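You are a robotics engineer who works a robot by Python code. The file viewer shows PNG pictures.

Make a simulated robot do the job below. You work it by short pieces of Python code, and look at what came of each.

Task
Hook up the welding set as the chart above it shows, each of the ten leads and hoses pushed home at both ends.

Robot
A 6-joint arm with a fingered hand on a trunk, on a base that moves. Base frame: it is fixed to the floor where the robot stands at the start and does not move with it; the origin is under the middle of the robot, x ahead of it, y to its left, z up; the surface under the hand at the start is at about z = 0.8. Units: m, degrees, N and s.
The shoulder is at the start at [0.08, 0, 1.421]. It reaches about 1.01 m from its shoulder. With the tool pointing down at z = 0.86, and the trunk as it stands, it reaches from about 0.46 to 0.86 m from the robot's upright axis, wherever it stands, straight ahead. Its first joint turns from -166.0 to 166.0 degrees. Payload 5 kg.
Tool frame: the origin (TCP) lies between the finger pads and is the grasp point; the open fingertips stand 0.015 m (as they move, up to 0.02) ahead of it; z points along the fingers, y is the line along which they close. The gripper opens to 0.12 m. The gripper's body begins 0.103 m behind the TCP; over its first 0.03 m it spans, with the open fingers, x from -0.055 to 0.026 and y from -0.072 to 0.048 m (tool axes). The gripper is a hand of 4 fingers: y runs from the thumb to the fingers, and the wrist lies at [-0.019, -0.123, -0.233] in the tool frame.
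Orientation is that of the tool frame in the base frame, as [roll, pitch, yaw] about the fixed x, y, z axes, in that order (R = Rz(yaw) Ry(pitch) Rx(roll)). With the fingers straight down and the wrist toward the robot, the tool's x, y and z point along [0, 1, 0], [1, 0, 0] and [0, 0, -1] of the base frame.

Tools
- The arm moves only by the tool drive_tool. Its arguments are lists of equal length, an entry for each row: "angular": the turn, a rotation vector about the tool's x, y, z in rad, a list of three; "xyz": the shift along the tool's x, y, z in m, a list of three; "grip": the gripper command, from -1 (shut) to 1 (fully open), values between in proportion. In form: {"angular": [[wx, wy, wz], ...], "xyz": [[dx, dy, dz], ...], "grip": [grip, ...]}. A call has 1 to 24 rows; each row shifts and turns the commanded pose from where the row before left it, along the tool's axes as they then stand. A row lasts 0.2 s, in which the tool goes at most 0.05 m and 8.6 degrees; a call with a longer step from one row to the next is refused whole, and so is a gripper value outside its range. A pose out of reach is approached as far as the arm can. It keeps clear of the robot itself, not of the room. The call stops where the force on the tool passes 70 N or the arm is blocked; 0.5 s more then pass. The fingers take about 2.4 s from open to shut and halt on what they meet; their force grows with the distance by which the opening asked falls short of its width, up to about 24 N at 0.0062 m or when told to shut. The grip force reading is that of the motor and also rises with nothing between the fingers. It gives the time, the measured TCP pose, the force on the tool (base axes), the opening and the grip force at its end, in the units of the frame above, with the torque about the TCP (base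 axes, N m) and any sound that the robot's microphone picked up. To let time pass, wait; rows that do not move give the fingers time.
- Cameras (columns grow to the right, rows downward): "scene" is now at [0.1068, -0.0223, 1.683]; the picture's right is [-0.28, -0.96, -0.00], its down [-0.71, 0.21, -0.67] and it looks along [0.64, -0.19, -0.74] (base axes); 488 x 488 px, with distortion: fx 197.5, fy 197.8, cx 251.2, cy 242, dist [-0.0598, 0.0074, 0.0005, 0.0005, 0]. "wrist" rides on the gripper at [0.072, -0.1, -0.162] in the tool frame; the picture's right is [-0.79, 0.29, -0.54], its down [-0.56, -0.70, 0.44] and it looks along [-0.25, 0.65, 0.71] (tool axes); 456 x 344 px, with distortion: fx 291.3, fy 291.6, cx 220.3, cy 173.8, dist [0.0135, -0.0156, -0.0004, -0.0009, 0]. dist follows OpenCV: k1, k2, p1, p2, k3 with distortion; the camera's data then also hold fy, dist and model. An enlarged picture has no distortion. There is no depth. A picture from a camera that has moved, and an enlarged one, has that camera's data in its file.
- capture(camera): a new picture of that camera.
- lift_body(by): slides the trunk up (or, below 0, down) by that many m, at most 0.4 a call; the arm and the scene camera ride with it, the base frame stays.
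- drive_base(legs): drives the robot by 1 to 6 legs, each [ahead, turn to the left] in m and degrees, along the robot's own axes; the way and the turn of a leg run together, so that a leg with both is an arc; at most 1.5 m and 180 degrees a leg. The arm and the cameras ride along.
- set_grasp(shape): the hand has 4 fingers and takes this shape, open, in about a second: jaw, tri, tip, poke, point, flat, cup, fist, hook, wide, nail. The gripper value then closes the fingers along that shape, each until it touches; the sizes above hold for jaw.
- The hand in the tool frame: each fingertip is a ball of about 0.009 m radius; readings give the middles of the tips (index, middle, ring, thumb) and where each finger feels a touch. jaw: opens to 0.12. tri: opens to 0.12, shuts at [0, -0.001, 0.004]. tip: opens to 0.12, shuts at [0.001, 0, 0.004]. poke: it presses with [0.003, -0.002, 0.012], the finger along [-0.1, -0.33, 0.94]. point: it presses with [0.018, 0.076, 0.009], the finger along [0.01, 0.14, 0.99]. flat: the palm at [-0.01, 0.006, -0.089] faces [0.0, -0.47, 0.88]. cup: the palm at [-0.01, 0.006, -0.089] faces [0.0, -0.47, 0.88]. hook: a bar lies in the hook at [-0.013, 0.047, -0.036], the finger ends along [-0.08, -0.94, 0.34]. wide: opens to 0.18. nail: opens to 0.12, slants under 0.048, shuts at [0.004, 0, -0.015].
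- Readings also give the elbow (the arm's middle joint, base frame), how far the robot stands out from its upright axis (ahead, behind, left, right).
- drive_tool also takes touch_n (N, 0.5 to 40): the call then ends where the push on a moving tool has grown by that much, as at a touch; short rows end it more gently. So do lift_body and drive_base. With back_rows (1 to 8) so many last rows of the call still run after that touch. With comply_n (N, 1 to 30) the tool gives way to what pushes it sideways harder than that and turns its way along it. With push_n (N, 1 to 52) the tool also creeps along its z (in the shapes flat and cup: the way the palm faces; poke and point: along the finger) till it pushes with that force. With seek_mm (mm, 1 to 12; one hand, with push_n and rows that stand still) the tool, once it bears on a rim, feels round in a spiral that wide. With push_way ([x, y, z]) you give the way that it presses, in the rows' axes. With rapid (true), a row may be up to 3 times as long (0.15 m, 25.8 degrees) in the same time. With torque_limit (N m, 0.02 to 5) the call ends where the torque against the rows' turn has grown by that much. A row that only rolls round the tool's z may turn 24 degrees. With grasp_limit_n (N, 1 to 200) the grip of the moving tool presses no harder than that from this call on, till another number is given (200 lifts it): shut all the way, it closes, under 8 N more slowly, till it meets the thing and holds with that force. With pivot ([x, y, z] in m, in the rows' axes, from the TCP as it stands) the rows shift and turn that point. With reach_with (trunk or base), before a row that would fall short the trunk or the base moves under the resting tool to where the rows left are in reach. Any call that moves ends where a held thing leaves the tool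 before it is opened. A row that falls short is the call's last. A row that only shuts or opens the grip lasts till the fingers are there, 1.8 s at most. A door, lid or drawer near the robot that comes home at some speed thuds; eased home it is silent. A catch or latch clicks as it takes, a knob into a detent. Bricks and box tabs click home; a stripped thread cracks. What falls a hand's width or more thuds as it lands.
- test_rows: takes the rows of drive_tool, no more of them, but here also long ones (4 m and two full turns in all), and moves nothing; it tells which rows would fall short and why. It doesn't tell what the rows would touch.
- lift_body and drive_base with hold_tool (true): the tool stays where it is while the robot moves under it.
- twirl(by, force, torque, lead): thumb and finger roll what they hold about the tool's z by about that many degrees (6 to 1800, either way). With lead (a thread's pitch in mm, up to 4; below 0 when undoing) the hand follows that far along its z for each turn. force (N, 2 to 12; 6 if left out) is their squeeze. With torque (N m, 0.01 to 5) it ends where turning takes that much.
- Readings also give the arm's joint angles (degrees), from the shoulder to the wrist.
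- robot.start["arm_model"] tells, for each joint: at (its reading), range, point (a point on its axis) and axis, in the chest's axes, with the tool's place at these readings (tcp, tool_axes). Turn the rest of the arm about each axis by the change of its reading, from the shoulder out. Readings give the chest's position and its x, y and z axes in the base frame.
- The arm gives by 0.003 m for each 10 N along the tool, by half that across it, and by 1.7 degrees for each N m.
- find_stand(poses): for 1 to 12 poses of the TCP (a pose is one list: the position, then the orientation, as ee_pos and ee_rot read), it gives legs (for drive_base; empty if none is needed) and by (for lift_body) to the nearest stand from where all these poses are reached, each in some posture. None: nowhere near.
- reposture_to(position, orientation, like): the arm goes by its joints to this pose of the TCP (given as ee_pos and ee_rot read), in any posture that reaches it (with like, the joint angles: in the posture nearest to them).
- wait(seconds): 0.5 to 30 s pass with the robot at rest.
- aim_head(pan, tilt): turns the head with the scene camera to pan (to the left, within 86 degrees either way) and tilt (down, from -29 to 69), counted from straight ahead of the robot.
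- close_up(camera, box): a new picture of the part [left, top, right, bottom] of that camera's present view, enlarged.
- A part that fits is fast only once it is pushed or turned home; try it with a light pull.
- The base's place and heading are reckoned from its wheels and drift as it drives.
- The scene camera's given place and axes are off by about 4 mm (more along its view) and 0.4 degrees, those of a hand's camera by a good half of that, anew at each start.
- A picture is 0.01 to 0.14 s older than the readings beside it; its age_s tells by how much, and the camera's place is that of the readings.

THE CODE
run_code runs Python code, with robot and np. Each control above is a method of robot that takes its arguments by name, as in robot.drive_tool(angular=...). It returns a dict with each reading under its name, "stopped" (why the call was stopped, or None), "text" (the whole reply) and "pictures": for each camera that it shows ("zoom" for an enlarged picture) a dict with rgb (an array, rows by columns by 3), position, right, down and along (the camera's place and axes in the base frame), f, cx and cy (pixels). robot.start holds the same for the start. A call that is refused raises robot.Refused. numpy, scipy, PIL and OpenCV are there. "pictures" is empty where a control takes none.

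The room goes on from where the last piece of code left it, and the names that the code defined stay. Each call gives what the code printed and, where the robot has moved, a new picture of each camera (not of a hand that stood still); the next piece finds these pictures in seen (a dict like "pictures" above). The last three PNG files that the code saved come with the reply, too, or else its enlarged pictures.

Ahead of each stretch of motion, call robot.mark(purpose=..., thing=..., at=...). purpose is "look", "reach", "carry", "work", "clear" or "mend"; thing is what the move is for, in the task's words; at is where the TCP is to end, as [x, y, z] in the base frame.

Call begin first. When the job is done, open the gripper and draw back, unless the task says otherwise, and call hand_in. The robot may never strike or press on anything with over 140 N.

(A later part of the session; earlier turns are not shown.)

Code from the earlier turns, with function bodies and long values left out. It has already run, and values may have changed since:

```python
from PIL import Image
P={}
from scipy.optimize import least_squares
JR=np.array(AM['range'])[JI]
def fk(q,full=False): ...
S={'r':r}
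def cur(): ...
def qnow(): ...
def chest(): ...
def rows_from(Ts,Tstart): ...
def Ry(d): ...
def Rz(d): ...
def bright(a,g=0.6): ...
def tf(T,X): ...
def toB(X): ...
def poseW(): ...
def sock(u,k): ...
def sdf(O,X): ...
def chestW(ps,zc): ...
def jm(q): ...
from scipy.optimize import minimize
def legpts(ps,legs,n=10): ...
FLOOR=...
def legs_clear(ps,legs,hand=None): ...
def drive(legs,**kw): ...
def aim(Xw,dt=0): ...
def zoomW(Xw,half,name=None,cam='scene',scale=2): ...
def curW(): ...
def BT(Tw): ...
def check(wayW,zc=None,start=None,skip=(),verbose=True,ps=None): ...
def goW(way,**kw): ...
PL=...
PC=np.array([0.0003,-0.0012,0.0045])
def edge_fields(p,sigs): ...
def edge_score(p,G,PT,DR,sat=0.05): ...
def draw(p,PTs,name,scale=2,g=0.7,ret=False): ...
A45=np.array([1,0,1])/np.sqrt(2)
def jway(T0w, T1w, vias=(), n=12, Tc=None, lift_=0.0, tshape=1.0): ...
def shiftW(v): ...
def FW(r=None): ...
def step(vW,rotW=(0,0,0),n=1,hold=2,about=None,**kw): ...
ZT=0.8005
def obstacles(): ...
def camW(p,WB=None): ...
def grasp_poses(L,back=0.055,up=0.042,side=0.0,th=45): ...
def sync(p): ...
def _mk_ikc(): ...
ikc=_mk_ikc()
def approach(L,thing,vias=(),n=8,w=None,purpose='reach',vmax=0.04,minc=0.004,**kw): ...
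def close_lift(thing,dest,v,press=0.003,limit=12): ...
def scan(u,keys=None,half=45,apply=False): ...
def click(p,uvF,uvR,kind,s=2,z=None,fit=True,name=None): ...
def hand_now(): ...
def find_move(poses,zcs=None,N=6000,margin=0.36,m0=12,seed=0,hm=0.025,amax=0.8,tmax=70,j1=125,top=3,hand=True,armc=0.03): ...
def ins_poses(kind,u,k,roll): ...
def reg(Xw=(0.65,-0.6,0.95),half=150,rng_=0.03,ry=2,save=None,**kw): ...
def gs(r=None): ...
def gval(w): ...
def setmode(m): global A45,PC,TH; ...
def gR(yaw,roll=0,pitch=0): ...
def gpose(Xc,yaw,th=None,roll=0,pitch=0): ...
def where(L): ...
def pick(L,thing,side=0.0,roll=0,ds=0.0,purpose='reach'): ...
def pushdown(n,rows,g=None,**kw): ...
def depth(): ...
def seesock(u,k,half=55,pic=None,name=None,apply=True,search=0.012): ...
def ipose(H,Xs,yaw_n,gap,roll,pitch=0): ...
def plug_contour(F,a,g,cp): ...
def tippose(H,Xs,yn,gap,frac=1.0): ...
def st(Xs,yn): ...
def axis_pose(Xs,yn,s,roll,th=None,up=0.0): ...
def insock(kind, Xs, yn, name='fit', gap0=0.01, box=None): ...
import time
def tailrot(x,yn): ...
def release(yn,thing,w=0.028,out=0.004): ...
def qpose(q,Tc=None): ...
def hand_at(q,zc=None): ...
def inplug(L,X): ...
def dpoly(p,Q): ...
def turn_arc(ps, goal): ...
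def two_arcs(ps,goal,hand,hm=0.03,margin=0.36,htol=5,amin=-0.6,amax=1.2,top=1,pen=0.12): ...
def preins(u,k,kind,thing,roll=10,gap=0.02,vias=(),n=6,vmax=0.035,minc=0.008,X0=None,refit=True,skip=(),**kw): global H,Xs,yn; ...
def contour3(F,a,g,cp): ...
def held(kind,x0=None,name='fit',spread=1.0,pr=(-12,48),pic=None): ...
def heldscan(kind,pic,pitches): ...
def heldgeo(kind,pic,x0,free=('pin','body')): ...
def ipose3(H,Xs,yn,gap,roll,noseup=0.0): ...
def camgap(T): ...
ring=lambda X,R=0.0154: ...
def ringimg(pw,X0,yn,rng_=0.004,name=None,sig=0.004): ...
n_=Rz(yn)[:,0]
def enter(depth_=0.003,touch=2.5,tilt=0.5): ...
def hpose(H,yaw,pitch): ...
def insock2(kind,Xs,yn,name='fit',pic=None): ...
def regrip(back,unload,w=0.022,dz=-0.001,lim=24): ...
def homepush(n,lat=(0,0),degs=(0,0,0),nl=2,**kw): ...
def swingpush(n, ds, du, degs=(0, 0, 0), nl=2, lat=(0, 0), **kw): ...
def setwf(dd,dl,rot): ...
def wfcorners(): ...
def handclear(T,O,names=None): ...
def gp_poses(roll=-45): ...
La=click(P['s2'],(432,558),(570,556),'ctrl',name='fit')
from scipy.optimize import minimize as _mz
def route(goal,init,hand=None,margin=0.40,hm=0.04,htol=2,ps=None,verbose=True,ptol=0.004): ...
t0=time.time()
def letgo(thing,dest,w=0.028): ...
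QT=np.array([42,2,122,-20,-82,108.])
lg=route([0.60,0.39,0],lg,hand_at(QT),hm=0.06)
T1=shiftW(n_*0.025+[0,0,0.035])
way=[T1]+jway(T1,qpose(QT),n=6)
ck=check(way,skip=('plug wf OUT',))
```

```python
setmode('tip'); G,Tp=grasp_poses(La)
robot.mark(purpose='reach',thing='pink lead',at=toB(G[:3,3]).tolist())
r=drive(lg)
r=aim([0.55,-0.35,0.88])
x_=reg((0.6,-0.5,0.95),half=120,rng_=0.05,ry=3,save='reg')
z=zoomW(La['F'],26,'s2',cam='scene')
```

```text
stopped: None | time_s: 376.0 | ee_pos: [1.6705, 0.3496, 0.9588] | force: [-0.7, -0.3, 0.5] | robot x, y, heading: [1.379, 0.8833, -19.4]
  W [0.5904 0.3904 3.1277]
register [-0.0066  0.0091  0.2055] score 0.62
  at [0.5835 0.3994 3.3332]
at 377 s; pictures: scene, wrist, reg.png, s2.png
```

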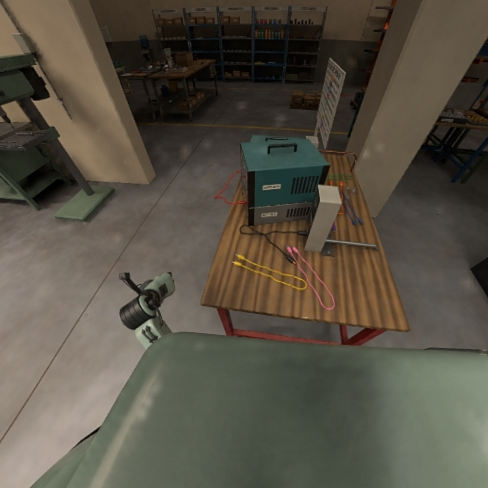

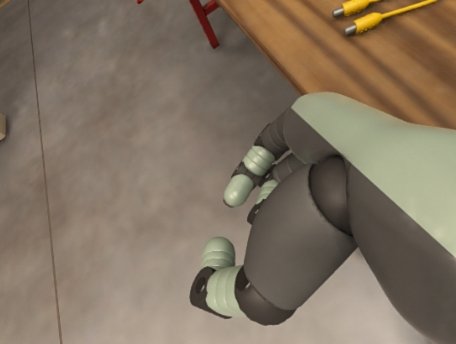

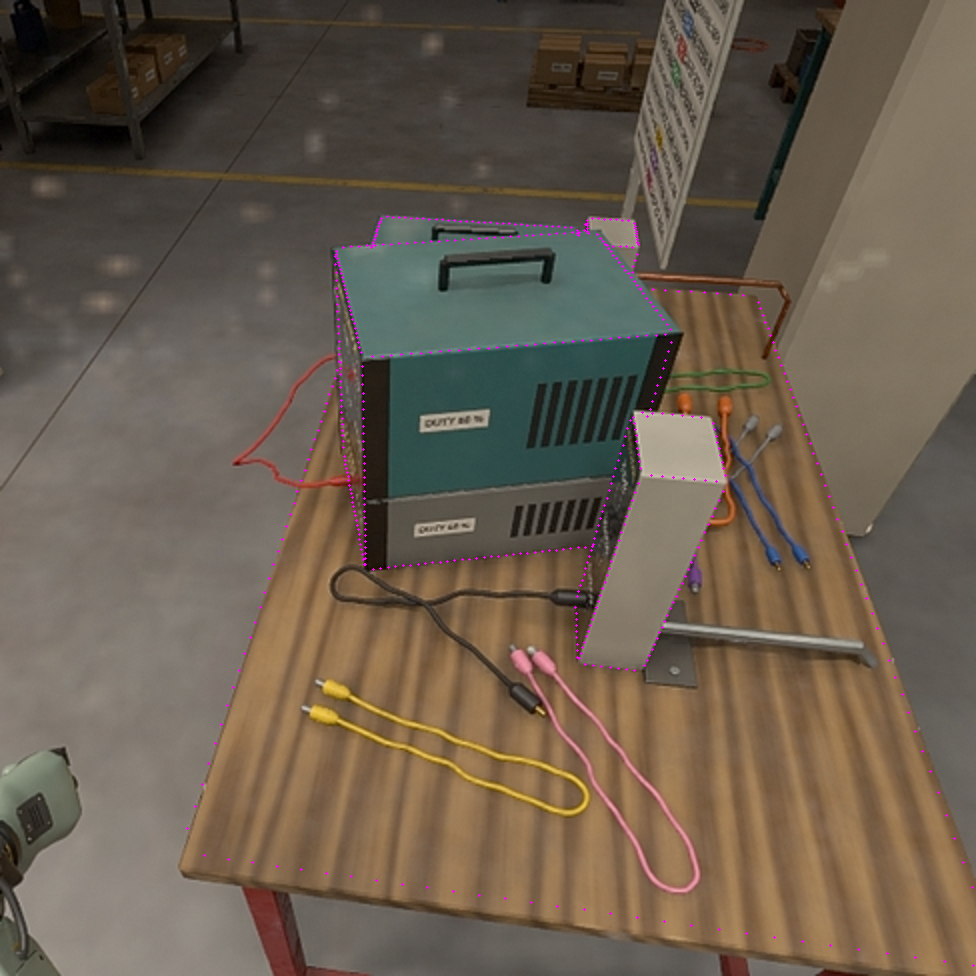

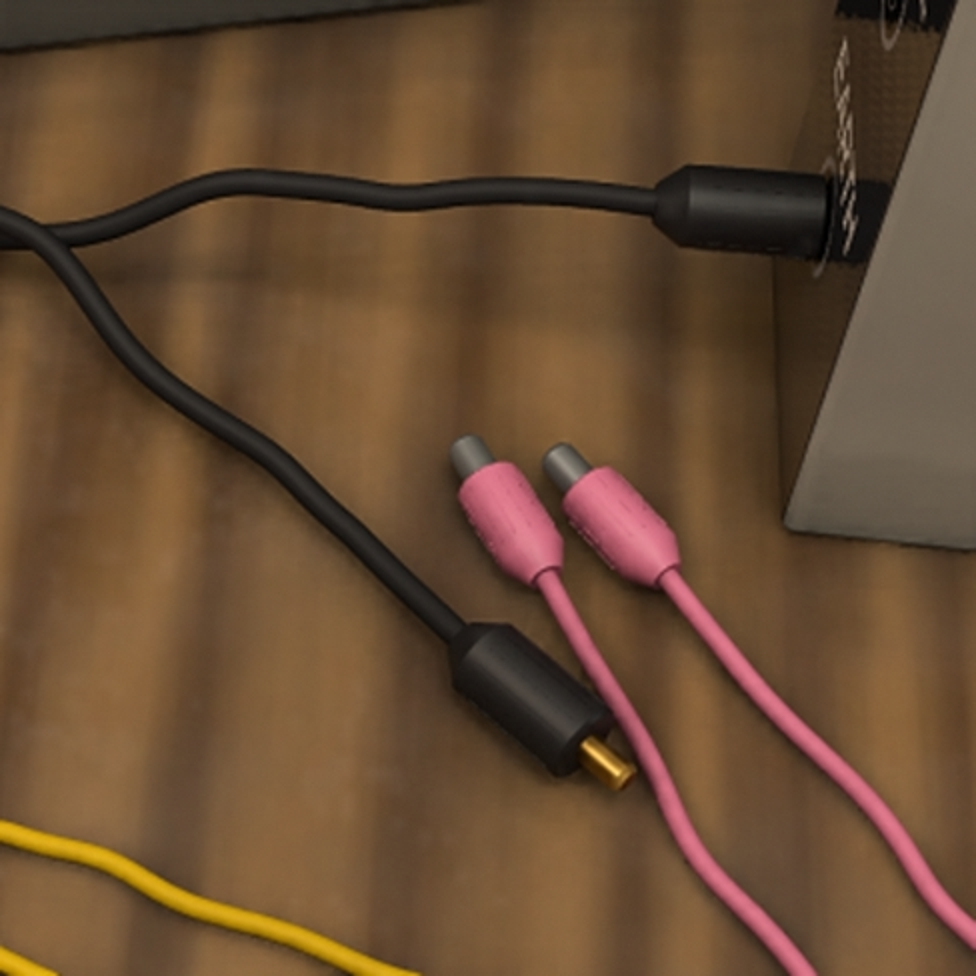

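```python
def fit_lying(pws,kind,Xf,yaw,rng_=0.005,ry=8,name='fit',freez=False,geo=None,free=()):
    g0=PL[kind] if geo is None else geo; Xf=np.array(Xf,float)
    if not freez: Xf=np.r_[Xf[:2],ZT+g0['r']]
    m=5 if freez else 3
    GS=[edge_fields(p,[max(1,p['f']/np.linalg.norm(p['position']-Xf)*0.0012),max(0.8,p['f']/np.linalg.norm(p['position']-Xf)*0.0004)]) for p in pws]
    def pose(x): return Xf+np.r_[x[:2],x[3] if freez else 0]/1000,Rz(yaw+x[2])@Ry(-x[4] if freez else 0)[:,0]
    G_=lambda x:g0|{k:g0[k]+x[m+i]/1000 for i,k in enumerate(free)}
    def cost(x,lv):
        F,a=pose(x); s=0
        for p,G in zip(pws,GS):
            PT,DR,W_=contour3(F,a,G_(x),p['position']); s+=(edge_score(p,G[lv],PT,DR,0.07)*W_).sum()/W_.sum()
        return -s
    rs=np.random.default_rng(0); sp=np.r_[np.array([rng_*1000,rng_*1000,ry,rng_*1000,ry])[:m],[2.5]*len(free)]; X0=rs.uniform(-1,1,(400*(len(sp)-2),len(sp)))*sp; X0[0]=0; out=[]
    for x in X0[np.argsort([cost(x,0) for x in X0])[:4]]:
        for lv,st_ in ((0,1),(1,0.4)):
            r=minimize(cost,x,args=(lv,),method='Nelder-Mead',options=dict(initial_simplex=np.vstack([x,x+np.diag(np.r_[[1,1,2,1,2][:m],[1]*len(free)])*st_]),xatol=.03,fatol=2e-4)); x=r.x
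        out.append((r.fun,x))
    f,x=min(out,key=lambda t:t[0]); F,a=pose(x); print('lying F',F,'yaw %.1f'%(yaw+x[2]),'shift',x.round(1),'score %.2f'%(-f/len(pws)))
    if name:
        ims=[draw(p,[contour3(F,a,G_(x),p['position'])[0]],None,ret=True) for p in pws]; Hh=max(i.shape[0] for i in ims)
        Image.fromarray(np.hstack([np.pad(i,((0,Hh-i.shape[0]),(0,0),(0,0))) for i in ims])).save(name+'.png')
    return dict(F=F,a=a,yaw=yaw+x[2],kind=kind)
La=click(P['s2'],(485,485),(535,555),'ctrl',fit=False); La=fit_lying([camW(P['s2'])],'ctrl',La['F'],La['yaw'],rng_=0.004,free=('pin','body','cone'))
Lb=click(P['s2'],(588,490),(650,555),'ctrl',fit=False); Lb=fit_lying([camW(P['s2'])],'ctrl',Lb['F'],Lb['yaw'],rng_=0.004,free=('pin','body','cone'),name=None)
print(inplug(La,np.array([Lb['F']+Lb['a']*0.015,Lb['F'],Lb['F']-Lb['a']*0.03])))
```

```text
lying F [ 0.5192 -0.3444  0.8102] yaw -61.5 shift [-0.8 -1.2 -3.6 -0.8 -3.3  4.9] score 0.69
lying F [ 0.4909 -0.3459  0.8102] yaw -52.1 shift [ 0.2 -0.3 -1.9 -1.1 -1.1  1.3] score 0.63
[[  2.5958 -23.1166]
 [-12.2024 -25.5684]
 [-41.799  -30.472 ]]
at 377 s; pictures: fit.png
```

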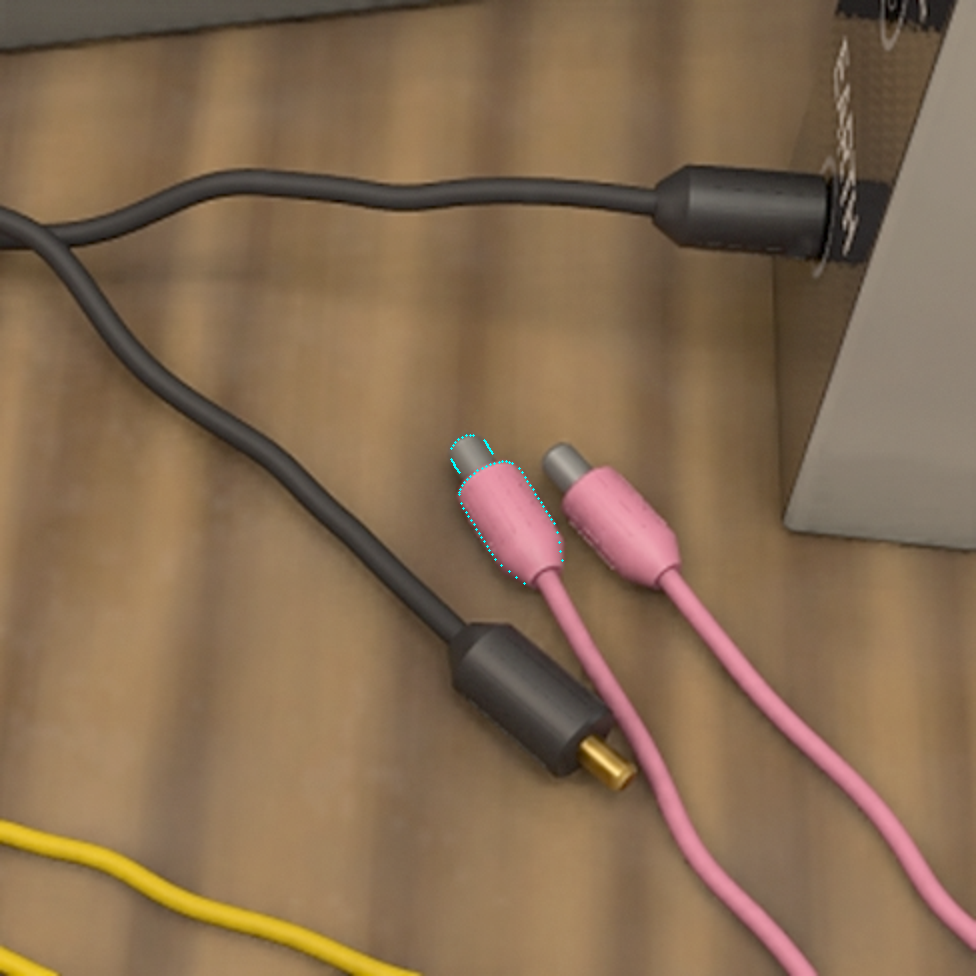

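```python
r=robot.set_grasp(shape='tip'); S['r']=r; S['grip']=1.0; setmode('tip')
La2=approach(La,'pink lead',vias=[(0.75,-0.05,1.0)],n=10,w=0.023,back=0.02,up=0.05)
gs()
```

```text
joint margin 3 [ 66.  -6. 132. -11. -78.  89.] clear 0.012 ('bp', 'idxPIP') max step 5 end q [107.  23.  65.  -6. -33.  67.]
NOT MOVED
  grip 377.9 0.1104 0.0 [-0.0001, 0.0643, 0.004] [0.0013, -0.0686, 0.0028] None
at 378 s; pictures: scene, wrist
```

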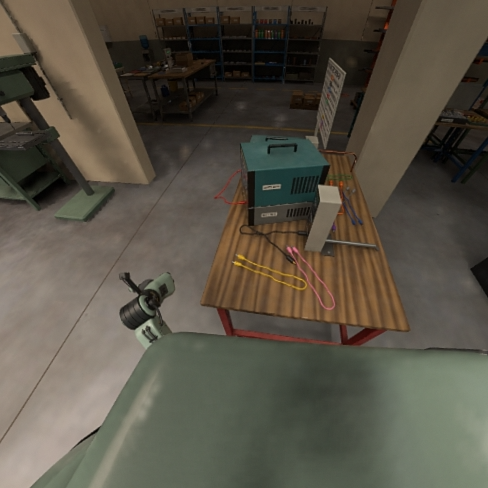

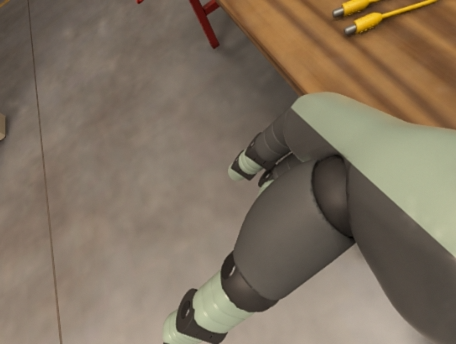

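```python
La2=approach(La,'pink lead',vias=[(0.85,-0.18,0.96)],n=10,w=0.023,back=0.02,up=0.05)
gs()
```

```text
joint margin 13 [ 48.   2. 122. -18. -80. 103.] clear 0.012 ('bp', 'idxPIP') max step 5 end q [107.  23.  65.  -6. -33.  67.]
stopped: None | time_s: 382.2 | ee_pos: [1.0273, 0.2676, 0.8657] | ee_rot: [-179.9, -45.2, -84.2] | force: [0.1, 0.5, 0.6] | torque: [-0.03, -0.02, -0.01] | grip_width: 0.0241 | gripper_force: 0.2 | joint angles: [109.2, 19.5, 0.0, 78.7, -2.6, -42.6, 62.3] | robot x, y, heading: [1.379, 0.8833, -19.4] | stands out: [0.296, 0.296, 0.338, 0.727]
  err mm [0.5069 3.4049 1.0302] deg 0.22
lying F [ 0.5187 -0.3444  0.8102] yaw -62.4 shift [-0.5  0.  -0.9] score 0.54
  grip 382.2 0.0241 0.2 [0.0014, 0.0208, 0.0048] [-0.0004, -0.0223, 0.0042] None
at 382 s; pictures: scene, wrist, fit.png
```

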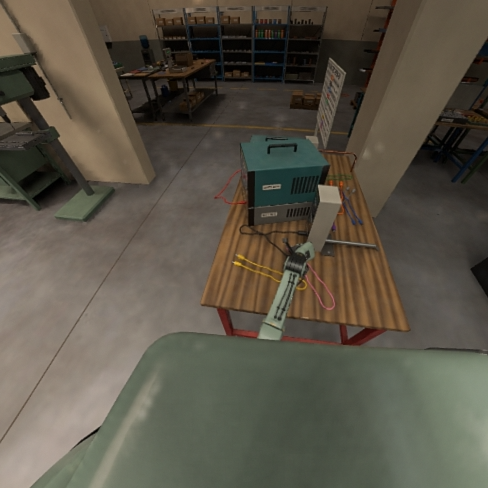

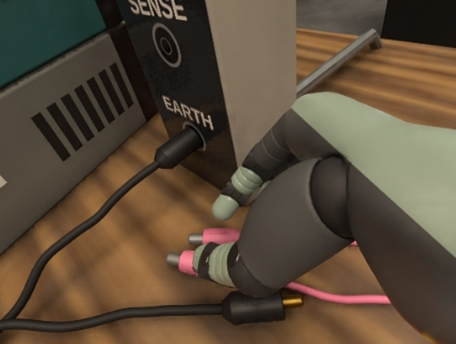

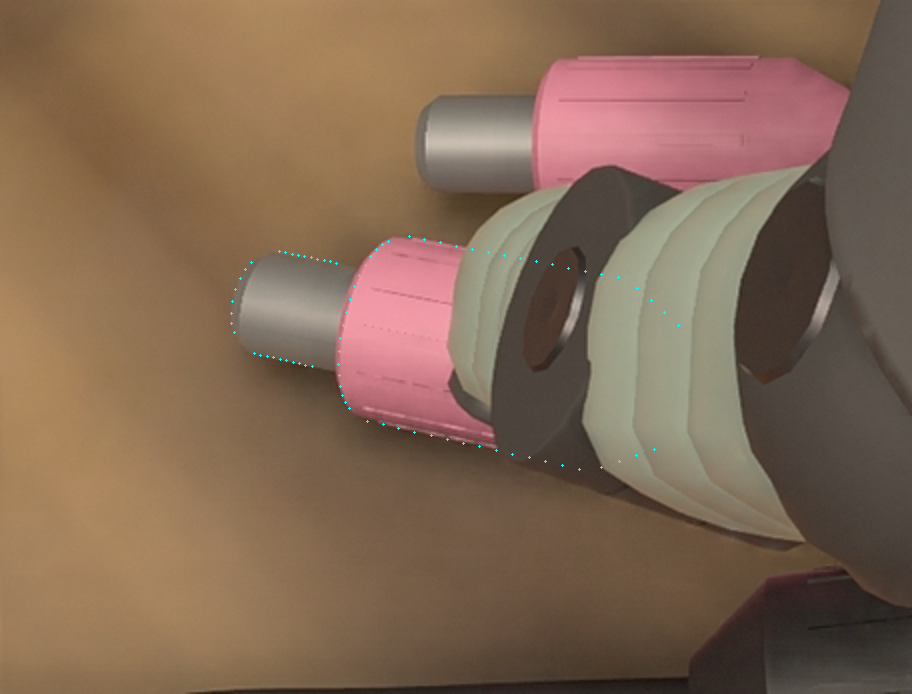

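```python
Lb2=fit_lying([camW(P['w1'])],'ctrl',Lb['F'],Lb['yaw'],rng_=0.002,ry=3,free=('pin','body','cone'),name='fit2')
PL['ctrl'].update(pin=0.015)
Gp=pick(La2,'pink lead',side=-0.004,ds=-0.019-0.016)
z=zoomW(La2['F'],70,'w1',cam='wrist'); FW()
```

```text
lying F [ 0.4907 -0.3459  0.8102] yaw -51.5 shift [-0.2  0.   0.5 -1.3 -4.3 -3.9] score 0.55
down: stopped in row 4: th Pc err mm [0.3 0.7 1.2] touch None [[0.0014, 0.0208, 0.0048], [-0.0124, -0.0038, -0.0565], [-0.0329, -0.0076, -0.0654], [-0.0004, -0.0223, 0.0042]]
  F W [-0.2 -0.4  0.1] T W [-0.009 -0.004 -0.01 ] tips [0.0014, 0.0208, 0.0048] [-0.0004, -0.0223, 0.0042]
at 385 s; pictures: scene, wrist, fit2.png, w1.png
```

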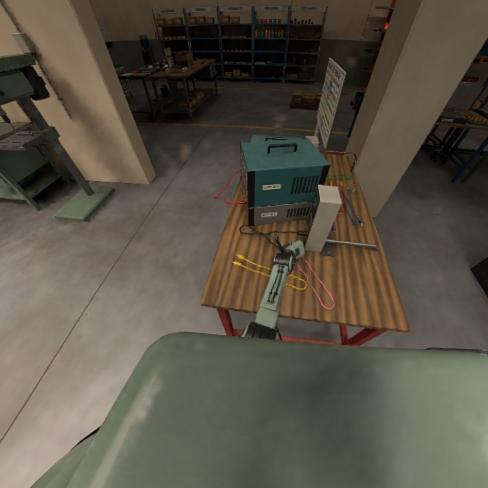

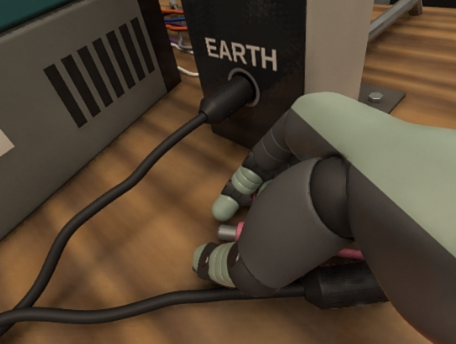

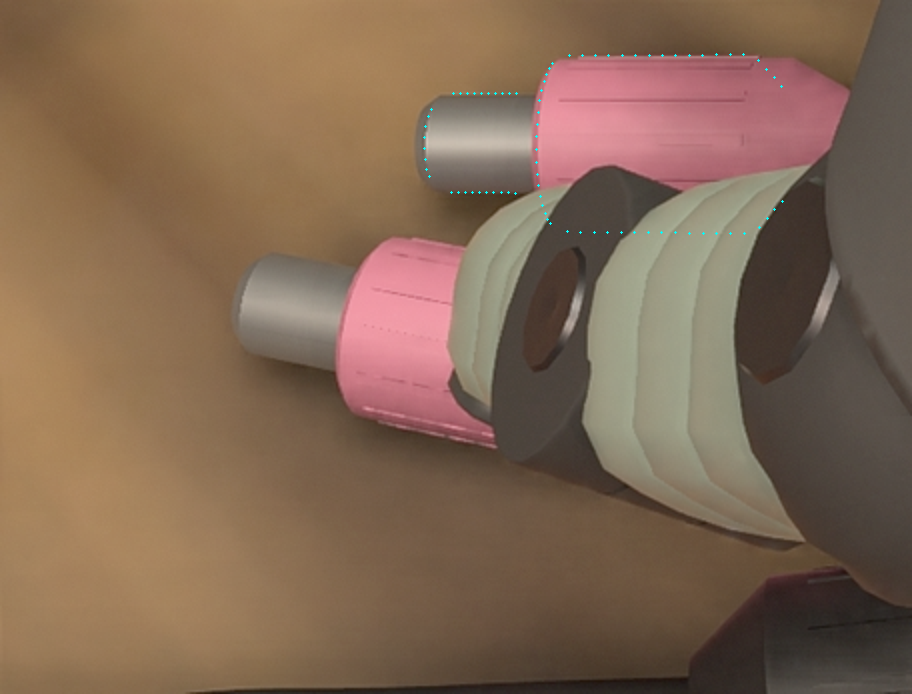

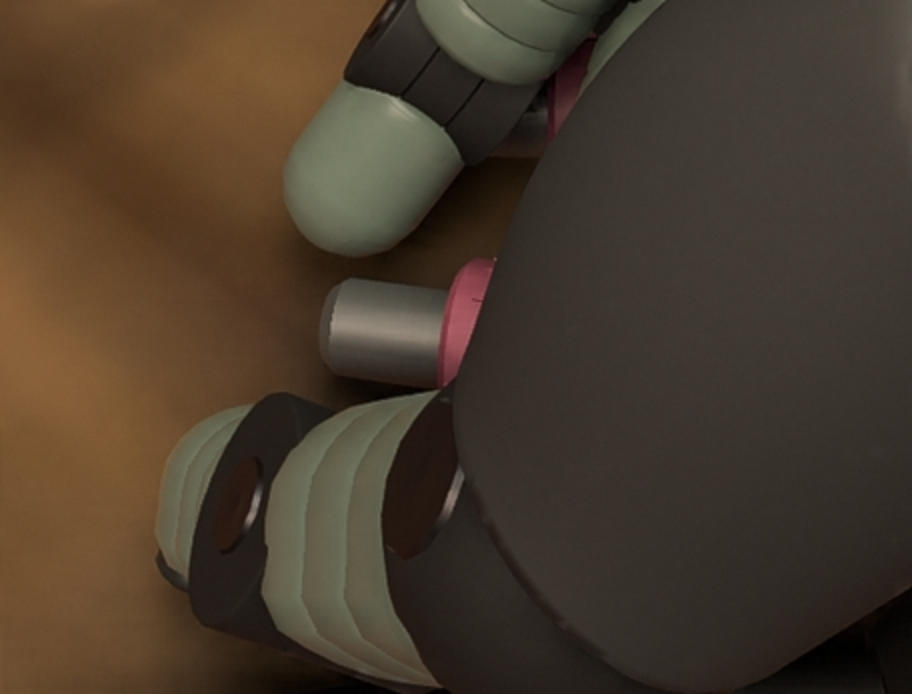

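```python
def at_plug(L,x,y,z=None):
    Tw=curW(); Xc=L['F']+Rz(L['yaw'])@np.array([x,y,0]); Xc[2]=tf(Tw,PC)[2] if z is None else z; T=Tw.copy(); T[:3,3]=Xc-Tw[:3,:3]@PC; return T
way=[at_plug(La2,0.008,0.0035),at_plug(La2,0.002,0.0),at_plug(La2,-0.021,0.0)]
r=goW(way,vmax=0.008,quiet=True,touch_n=6); print(r['stopped']); FW(); gs()
La3,v=where(La2)
```

```text
None
  F W [-0.7 -0.5  0.2] T W [-0.015 -0.017  0.   ] tips [0.0014, 0.0208, 0.0048] [-0.0004, -0.0223, 0.0042]
  grip 386.8 0.0252 0.2 [0.0014, 0.0208, 0.0048] [-0.0004, -0.0223, 0.0042] None
lying F [ 0.5179 -0.3417  0.8102] yaw -60.4 shift [-0.9  2.7  1.9] score 0.61
pinch: behind face 18.7, left 0.0, above axis 4.2
at 387 s; pictures: scene, wrist, fit.png
```

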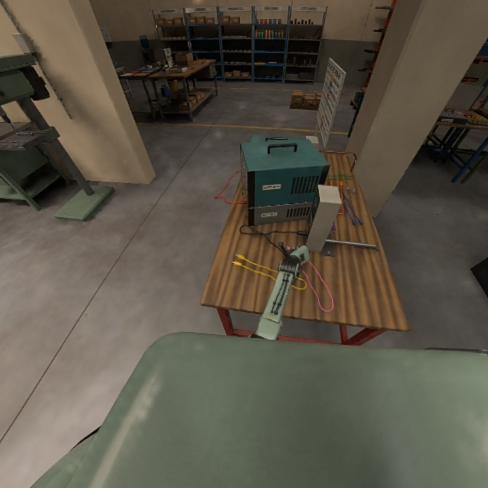

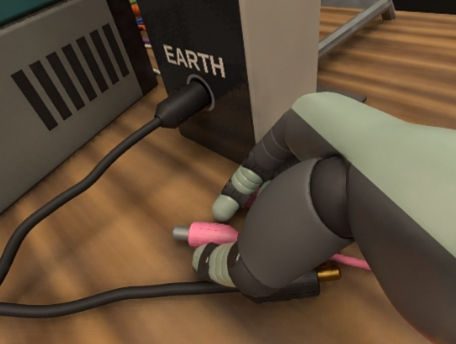

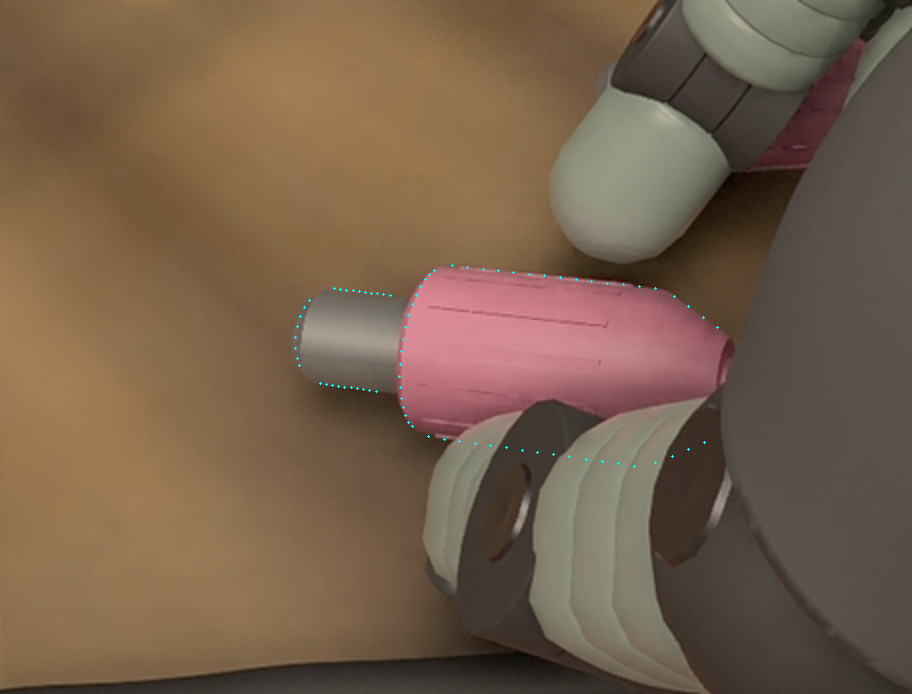

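```python
r=pushdown(5,3)
r=pushdown(5,3,g=-1,grasp_limit_n=12); gs()
robot.mark(purpose='carry',thing='pink lead',at=toB(sock('wf','REMOTE')+[0.03,0,0]).tolist())
r=step([0.004,0.012,0.04],n=4,hold=0); gs()
H=held('ctrl',pr=(-12,30)); depth()
```

```text
None 387.6 Pc [ 0.5083 -0.3255  0.8108] [[0.0014, 0.0208, 0.0048], [-0.0124, -0.0038, -0.0565], [-0.0329, -0.0076, -0.0654], [0.0014, -0.0222, 0.0042]] [None, None, [-0.0402, -0.0092, -0.0423], [-0.0072, -0.0234, 0.0149]]
  F W [-0.6  0.3  1.9] T W [ 0.119 -0.026  0.06 ] tips [0.0014, 0.0208, 0.0048] [0.0014, -0.0222, 0.0042]
None 389.2 Pc [ 0.5087 -0.3258  0.8118] [[0.0028, 0.0156, 0.0053], [-0.0109, -0.004, -0.0657], [-0.0337, -0.007, -0.0751], [0.002, -0.0164, 0.0038]] [[0.0025, 0.0098, 0.005], None, None, [0.0001, -0.0117, 0.0067]]
  F W [0.7 0.4 4. ] T W [-0.004 -0.067  0.02 ] tips [0.0028, 0.0156, 0.0053] [0.002, -0.0164, 0.0038]
  grip 389.2 0.0143 12.3 [0.0028, 0.0156, 0.0053] [0.002, -0.0164, 0.0038] ([0.0025, 0.0098, 0.005], [0.0001, -0.0117, 0.0067])
   None 390.6 TCP W [ 0.5111 -0.3112  0.8513] {}
  F W [ 0.2 -0.1 -0.6] T W [-0.018 -0.008  0.01 ] tips [0.0021, 0.0173, 0.0045] [-0.0001, -0.0163, 0.004]
  grip 390.6 0.0134 5.6 [0.0021, 0.0173, 0.0045] [-0.0001, -0.0163, 0.004] ([0.0005, 0.0104, 0.0049], [0.0004, -0.0093, 0.0037])
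held [-1.  -0.9 17.5 -0.9 -2.6] score 0.68 tip [ 0.0216 -0.001   0.0289] next [(0.68, -3), (0.68, -3)]
  axis above tip middles mm -2.8 -1.6
at 391 s; pictures: scene, wrist, fit.png
```

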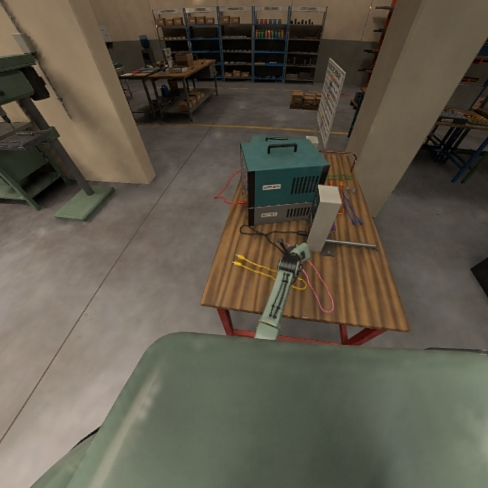

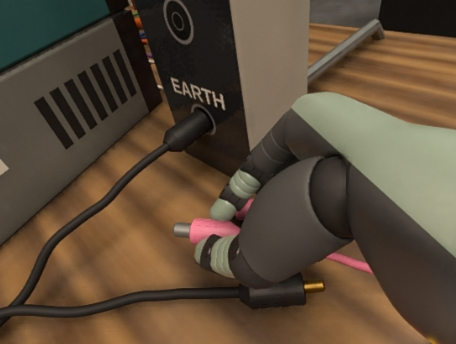

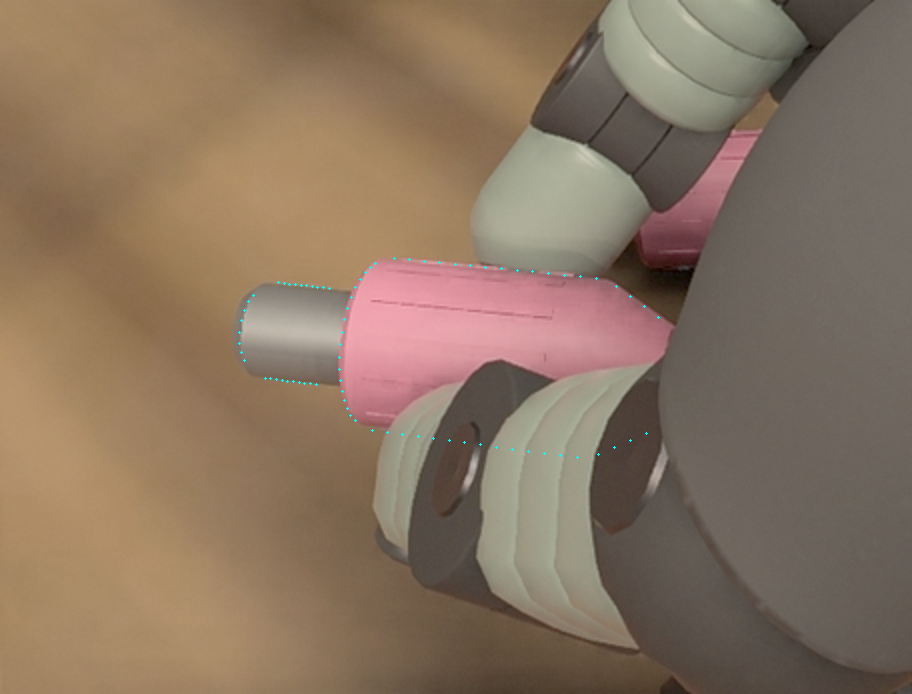

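```python
im0=P['w1']['rgb'].copy(); H0=H
r=robot.wait(seconds=3); S['r']=r; gs()
H=held('ctrl',x0=H['x'],pr=(-12,18)); depth()
im1=P['w1']['rgb']
Image.fromarray(np.hstack([bright(im0,0.6)[100:260,100:360],bright(im1,0.6)[100:260,100:360]])).resize((1300,400),Image.BICUBIC).save('cmp.png')
print((H['F']-H0['F'])*1000)
```

```text
grip 393.7 0.0135 5.4 [0.0021, 0.0173, 0.0045] [0.0012, -0.0171, 0.0038] ([0.0008, 0.01, 0.0047], [0.0005, -0.0087, 0.0041])
held [-1.  -0.9 17.7  0.3 -2.6] score 0.68 tip [ 0.0221 -0.0002  0.0292] next [(0.68, -3)]
  axis above tip middles mm -2.6 -2.5
[0.4166 0.4598 0.2576]
at 394 s; pictures: scene, wrist, fit.png, cmp.png
```

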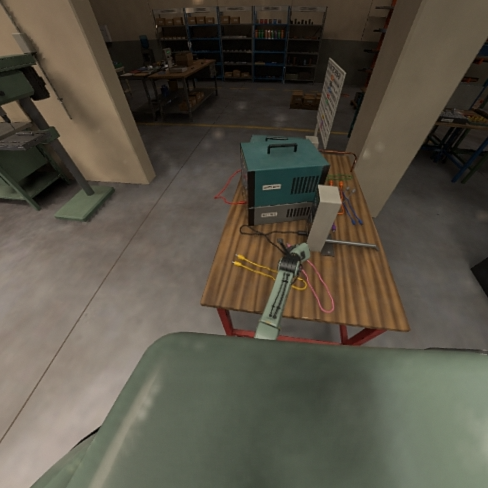

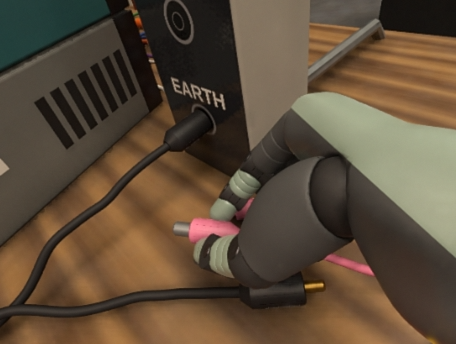

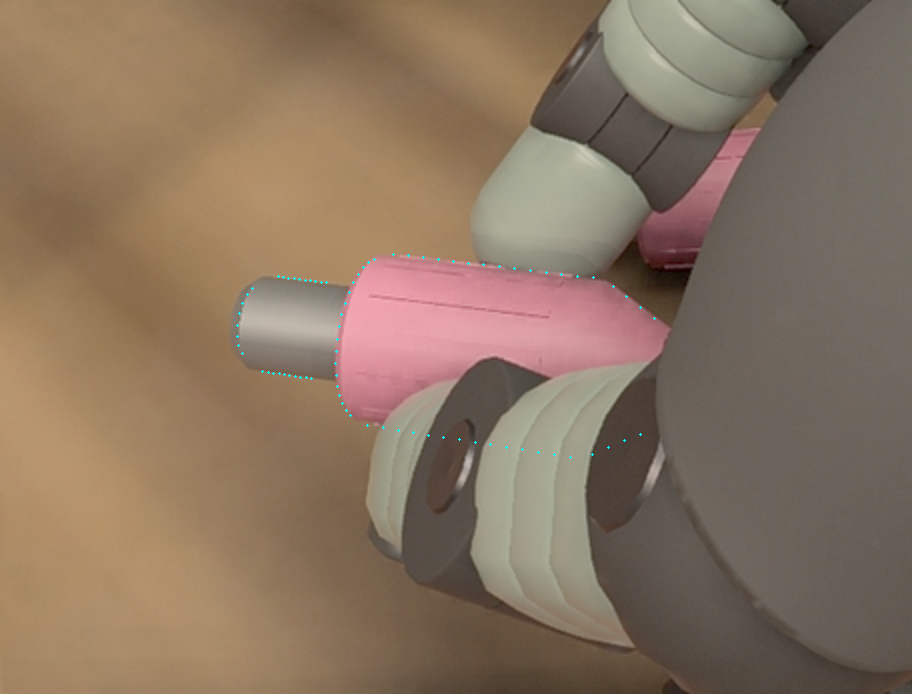

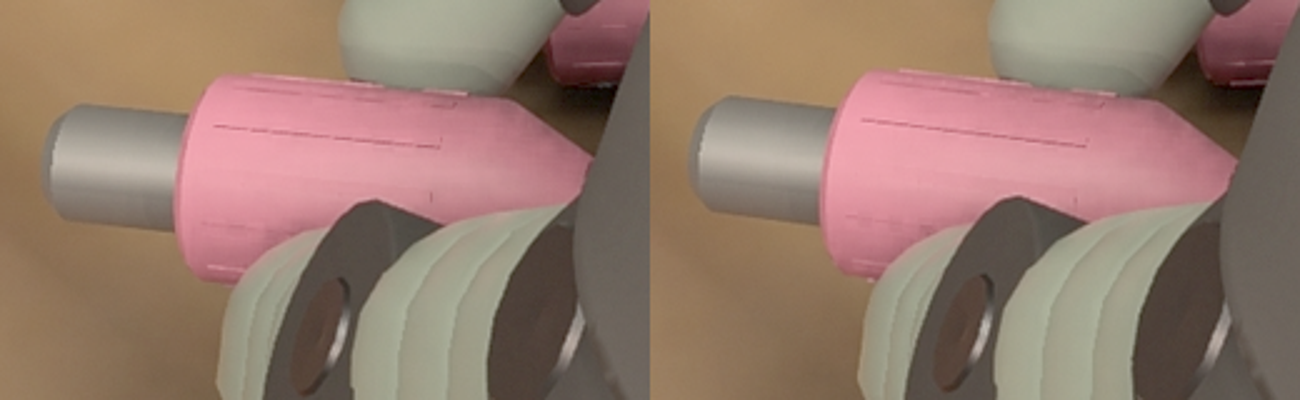

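```python
def qsolve(X,aW,qref,Tc=None,a=None,wa=1.0):
    # joints that put the pinch at X with the plug along aW, nearest to qref
    Tc=S['WB']@chest() if Tc is None else Tc; a=A45 if a is None else a; aW=np.array(aW,float); aW/=np.linalg.norm(aW); qref=np.array(qref,float)
    def f(q):
        T=Tc@fk(q); return np.r_[(tf(T,PC)-X)*1000,(T[:3,:3]@a-aW)*200*wa,(q-qref)*np.array([.02,.02,.02,.1,.1,.1])]
    s=least_squares(f,np.clip(qref,JR[:,0]+9,JR[:,1]-9),bounds=(JR[:,0]+8,JR[:,1]-8)); e=f(s.x)
    if np.linalg.norm(e[:3])>5: print('  qsolve short by %.0f mm'%np.linalg.norm(e[:3]))
    return s.x
def qway(qs,n=8,Tc=None):
    Tc=S['WB']@chest() if Tc is None else Tc; ctrl=np.array([qnow()]+[np.array(q,float) for q in qs]); out=[]
    for t in np.linspace(0,1,n+1)[1:]:
        c=ctrl.copy()
        while len(c)>1: c=c[:-1]*(1-t)+c[1:]*t
        out.append(Tc@fk(c[0]))
    return out
print(qnow().round(0))
q1_=qsolve([0.50,-0.22,1.10],[0.35,-0.8,0.45],qnow(),wa=0.1); q2_=qsolve([0.52,-0.18,1.45],[0.15,-0.4,0.9],q1_,wa=0.1); q3_=qsolve([0.56,-0.18,1.70],[0,0,1],q2_,wa=0.3)
QC=np.array([35,q3_[1],q3_[2],q3_[3],q3_[4],q3_[5]])
for q in (q1_,q2_,q3_,QC): T=qpose(q); print(q.round(0),tf(T,PC).round(3),(T[:3,:3]@A45).round(2))
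way=qway([q1_,q2_,q3_],n=14); check(way); print(np.array([T[:3,3] for T in way]).round(2))
ang,xyz=rows_from([BT(way[-1])],cur()); print(robot.test_rows(angular=ang,xyz=xyz,grip=[-1])['text'])
```

```text
[107.  20.  76.  -7. -40.  68.]
[111.   5. 118.  -5. -41.  75.] [ 0.5  -0.22  1.1 ] [ 0.37 -0.81  0.45]
[109.  26. 135.  -5. -53.  99.] [ 0.52 -0.18  1.45] [ 0.21 -0.38  0.9 ]
[104.  55. 124.  -5. -55. 121.] [ 0.56 -0.18  1.7 ] [ 0. -0.  1.]
[ 35.  55. 124.  -5. -55. 121.] [1.172 0.104 1.7  ] [0. 0. 1.]
joint margin 7 [107.  39. 128.  -5. -53. 107.] clear 0.029 ('bp', 'idxPIP') max step 3 end q [104.  55. 124.  -5. -55. 121.]
[[ 0.5  -0.31  0.91]
 [ 0.5  -0.3   0.96]
 [ 0.5  -0.3   1.03]
 [ 0.49 -0.29  1.09]
 [ 0.49 -0.28  1.16]
 [ 0.5  -0.27  1.22]
 [ 0.5  -0.26  1.29]
 [ 0.51 -0.25  1.35]
 [ 0.51 -0.24  1.41]
 [ 0.52 -0.23  1.47]
 [ 0.53 -0.21  1.53]
 [ 0.54 -0.2   1.59]
 [ 0.55 -0.19  1.64]
 [ 0.56 -0.18  1.7 ]]
every row is in reach
fingertips at the last pose, as now bent (base frame): [[1.113, 0.353, 1.7], [1.126, 0.398, 1.64], [1.129, 0.39, 1.618], [1.146, 0.358, 1.699]]
at 394 s; pictures: scene, wrist
```

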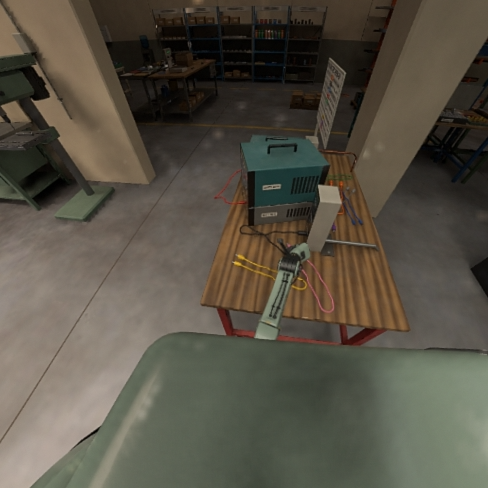

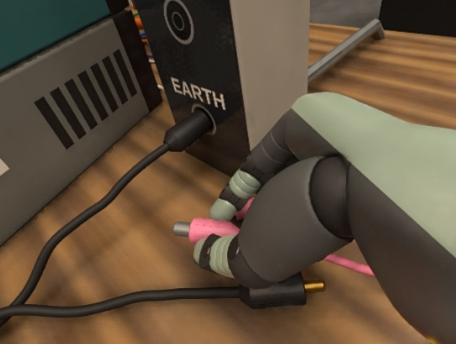

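```python
r=goW(way,vmax=0.042); gs()
H=held('ctrl',x0=H['x'],pr=(-12,33)); depth()
z=zoomW([0.55,-0.22,0.95],70,'s1',cam='scene')
```

```text
stopped: None | time_s: 398.5 | ee_pos: [1.1284, 0.3554, 1.6952] | ee_rot: [0.2, -45.5, 98.0] | force: [0.1, -0.2, -1.3] | torque: [-0.01, -0.01, 0.0] | grip_width: 0.0141 | gripper_force: 11.7 | joint angles: [104.1, 55.6, 0.0, 123.2, -4.9, -54.5, 120.7] | robot x, y, heading: [1.379, 0.8833, -19.4] | stands out: [0.296, 0.296, 0.338, 0.608]
  err mm [-3.4268 -5.3691 -1.4158] deg 0.35
  grip 398.5 0.0141 11.7 [0.0019, 0.0162, 0.0047] [0.0015, -0.0155, 0.0024] ([0.0021, 0.0099, 0.0036], [0.0024, -0.0099, 0.0044])
held [-0.7 -1.7 17.3  1.2  1.7] score 0.72 tip [ 0.0246 -0.      0.0273] next [(0.72, 2), (0.59, 1)]
  axis above tip middles mm -0.4 -1.7
at 400 s; pictures: scene, wrist, fit.png, s1.png
```

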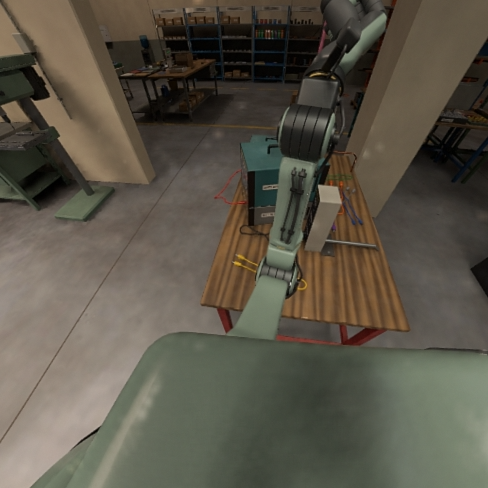

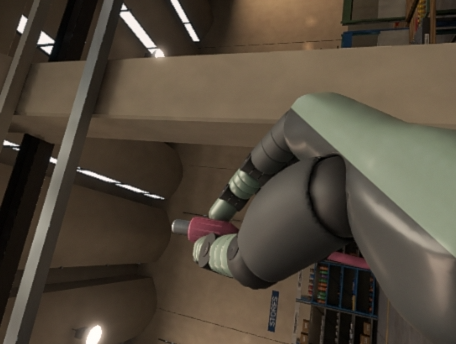

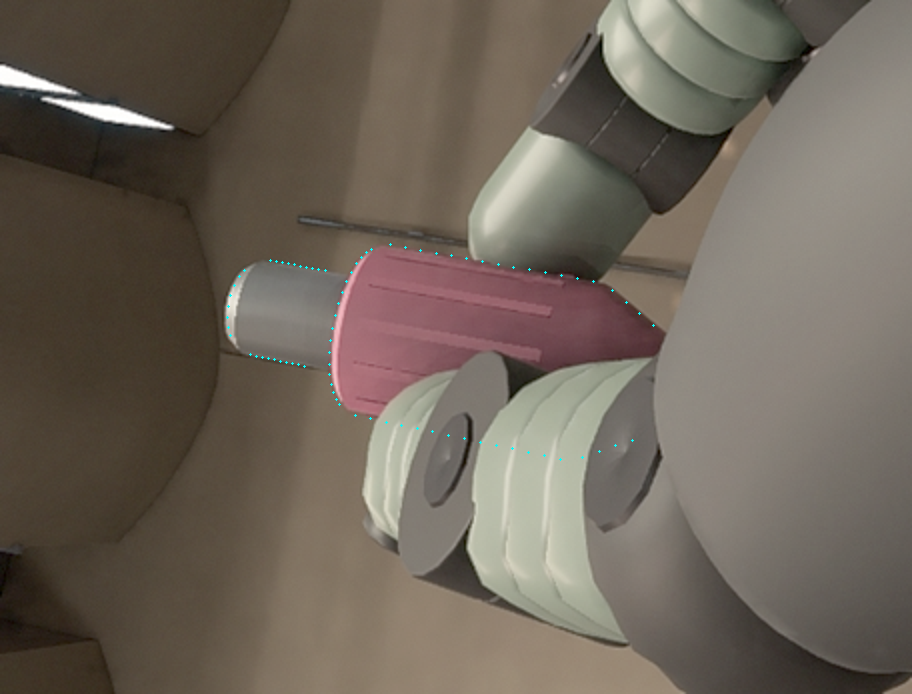

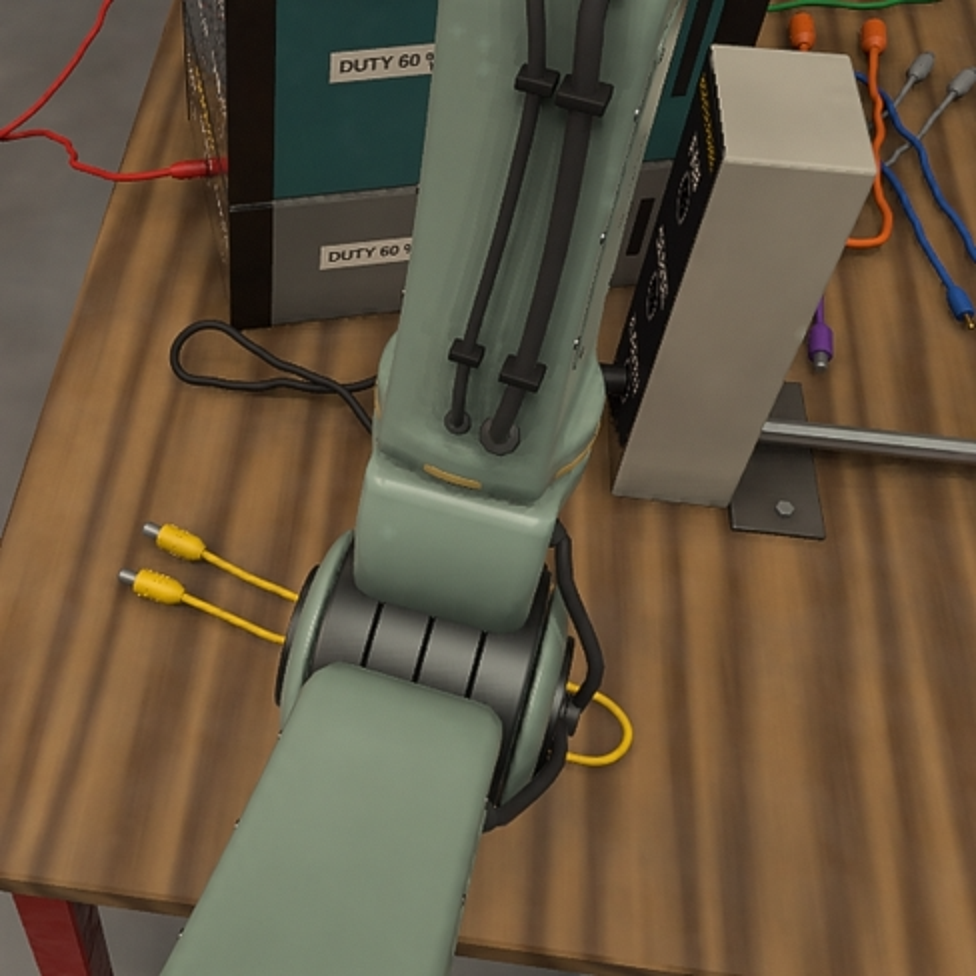

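```python
O=obstacles(); res=[]; zc=S['r']['chest position'][2]; print(zc)
for d in (1.30,1.35,1.40):
  for l in (-0.95,-1.05,-1.15,-1.25):
    for h in (-75,-90,-105):
        Tc=chestW([d,l,h],zc); Ci=np.linalg.inv(Tc)
        for roll in (0,20):
            qs=[ikc(Ci@ipose(H,sock('wf','REMOTE'),0.2,g,roll)) for g in (0.03,-0.015)]; m=min(jm(q) for q in qs)
            sh=(Tc@np.array([0.08,0,0,1]))[:3]; res.append((round(m),round(np.linalg.norm(sh[:2]-[0.58,-1.39]),2),d,l,h,roll,None if qs[1] is None else qs[1].round(0).tolist()))
for t in sorted([t for t in res if t[0]>14],key=lambda t:t[1])[:12]: print(t)
```

```text
1.3777
(15, np.float64(0.75), 1.3, -1.05, -105, 0, [40.0, -11.0, 116.0, -53.0, -91.0, 131.0])
(17, np.float64(0.77), 1.3, -1.05, -90, 0, [58.0, -9.0, 114.0, -53.0, -89.0, 129.0])
(15, np.float64(0.77), 1.35, -1.15, -105, 0, [62.0, -10.0, 115.0, -46.0, -75.0, 117.0])
(16, np.float64(0.77), 1.35, -1.25, -90, 0, [96.0, -8.0, 113.0, -36.0, -63.0, 102.0])
(19, np.float64(0.79), 1.3, -1.05, -75, 0, [74.0, -6.0, 111.0, -52.0, -88.0, 128.0])
(20, np.float64(0.79), 1.35, -1.05, -105, 0, [45.0, -5.0, 110.0, -52.0, -88.0, 127.0])
(17, np.float64(0.79), 1.35, -1.15, -90, 0, [78.0, -8.0, 112.0, -46.0, -74.0, 116.0])
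(19, np.float64(0.79), 1.35, -1.25, -75, 0, [110.0, -6.0, 110.0, -37.0, -64.0, 103.0])
(16, np.float64(0.79), 1.35, -1.25, -75, 20, [120.0, -3.0, 113.0, -12.0, -70.0, 95.0])
(15, np.float64(0.8), 1.3, -0.95, -90, 20, [52.0, -5.0, 115.0, -39.0, -92.0, 140.0])
(20, np.float64(0.8), 1.4, -1.25, -105, 0, [80.0, -4.0, 109.0, -37.0, -64.0, 103.0])
(17, np.float64(0.8), 1.4, -1.25, -105, 20, [90.0, -2.0, 112.0, -12.0, -70.0, 95.0])
at 400 s; pictures: none, as the robot has not moved
```

```python
pw=camW(P['s1']); u=np.array([0,137])/2; ray=pw['along']+pw['right']*(u[0]-pw['cx'])/pw['f']+pw['down']*(u[1]-pw['cy'])/pw['f']; print('red loop',pw['position']+ray*(-0.83-pw['position'][1])/ray[1])
def hang_at(q,zc=None,L=0.82):
    X,R=hand_at(q,zc); t=X[-1]; return np.vstack([X,t-[0,0,0.3],t-[0,0,0.55],t-[0,0,L-0.08]]),np.r_[R,0.04,0.06,0.07]
QC=np.r_[38,qnow()[1:]]
lg=route([1.36,-1.14,-90],[[0.35,-3],[0.7,-90],[1.05,0]],hang_at(QC),hm=0.01,margin=0.40)
way=qway([QC],n=8); ck=check(way)
```

```text
red loop [ 1.0699 -0.83    0.7085]
[[0.321, -6.7], [0.678, -85.5], [1.091, 0.8]] end [  1.361  -1.136 -88.067] floor/hand clear [0.396 0.067]
joint margin 11 [101.  55. 124.  -5. -55. 121.] clear 0.306 ('table', 'elbow') max step 2 end q [ 38.  56. 123.  -5. -55. 121.]
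at 400 s; pictures: none, as the robot has not moved
```

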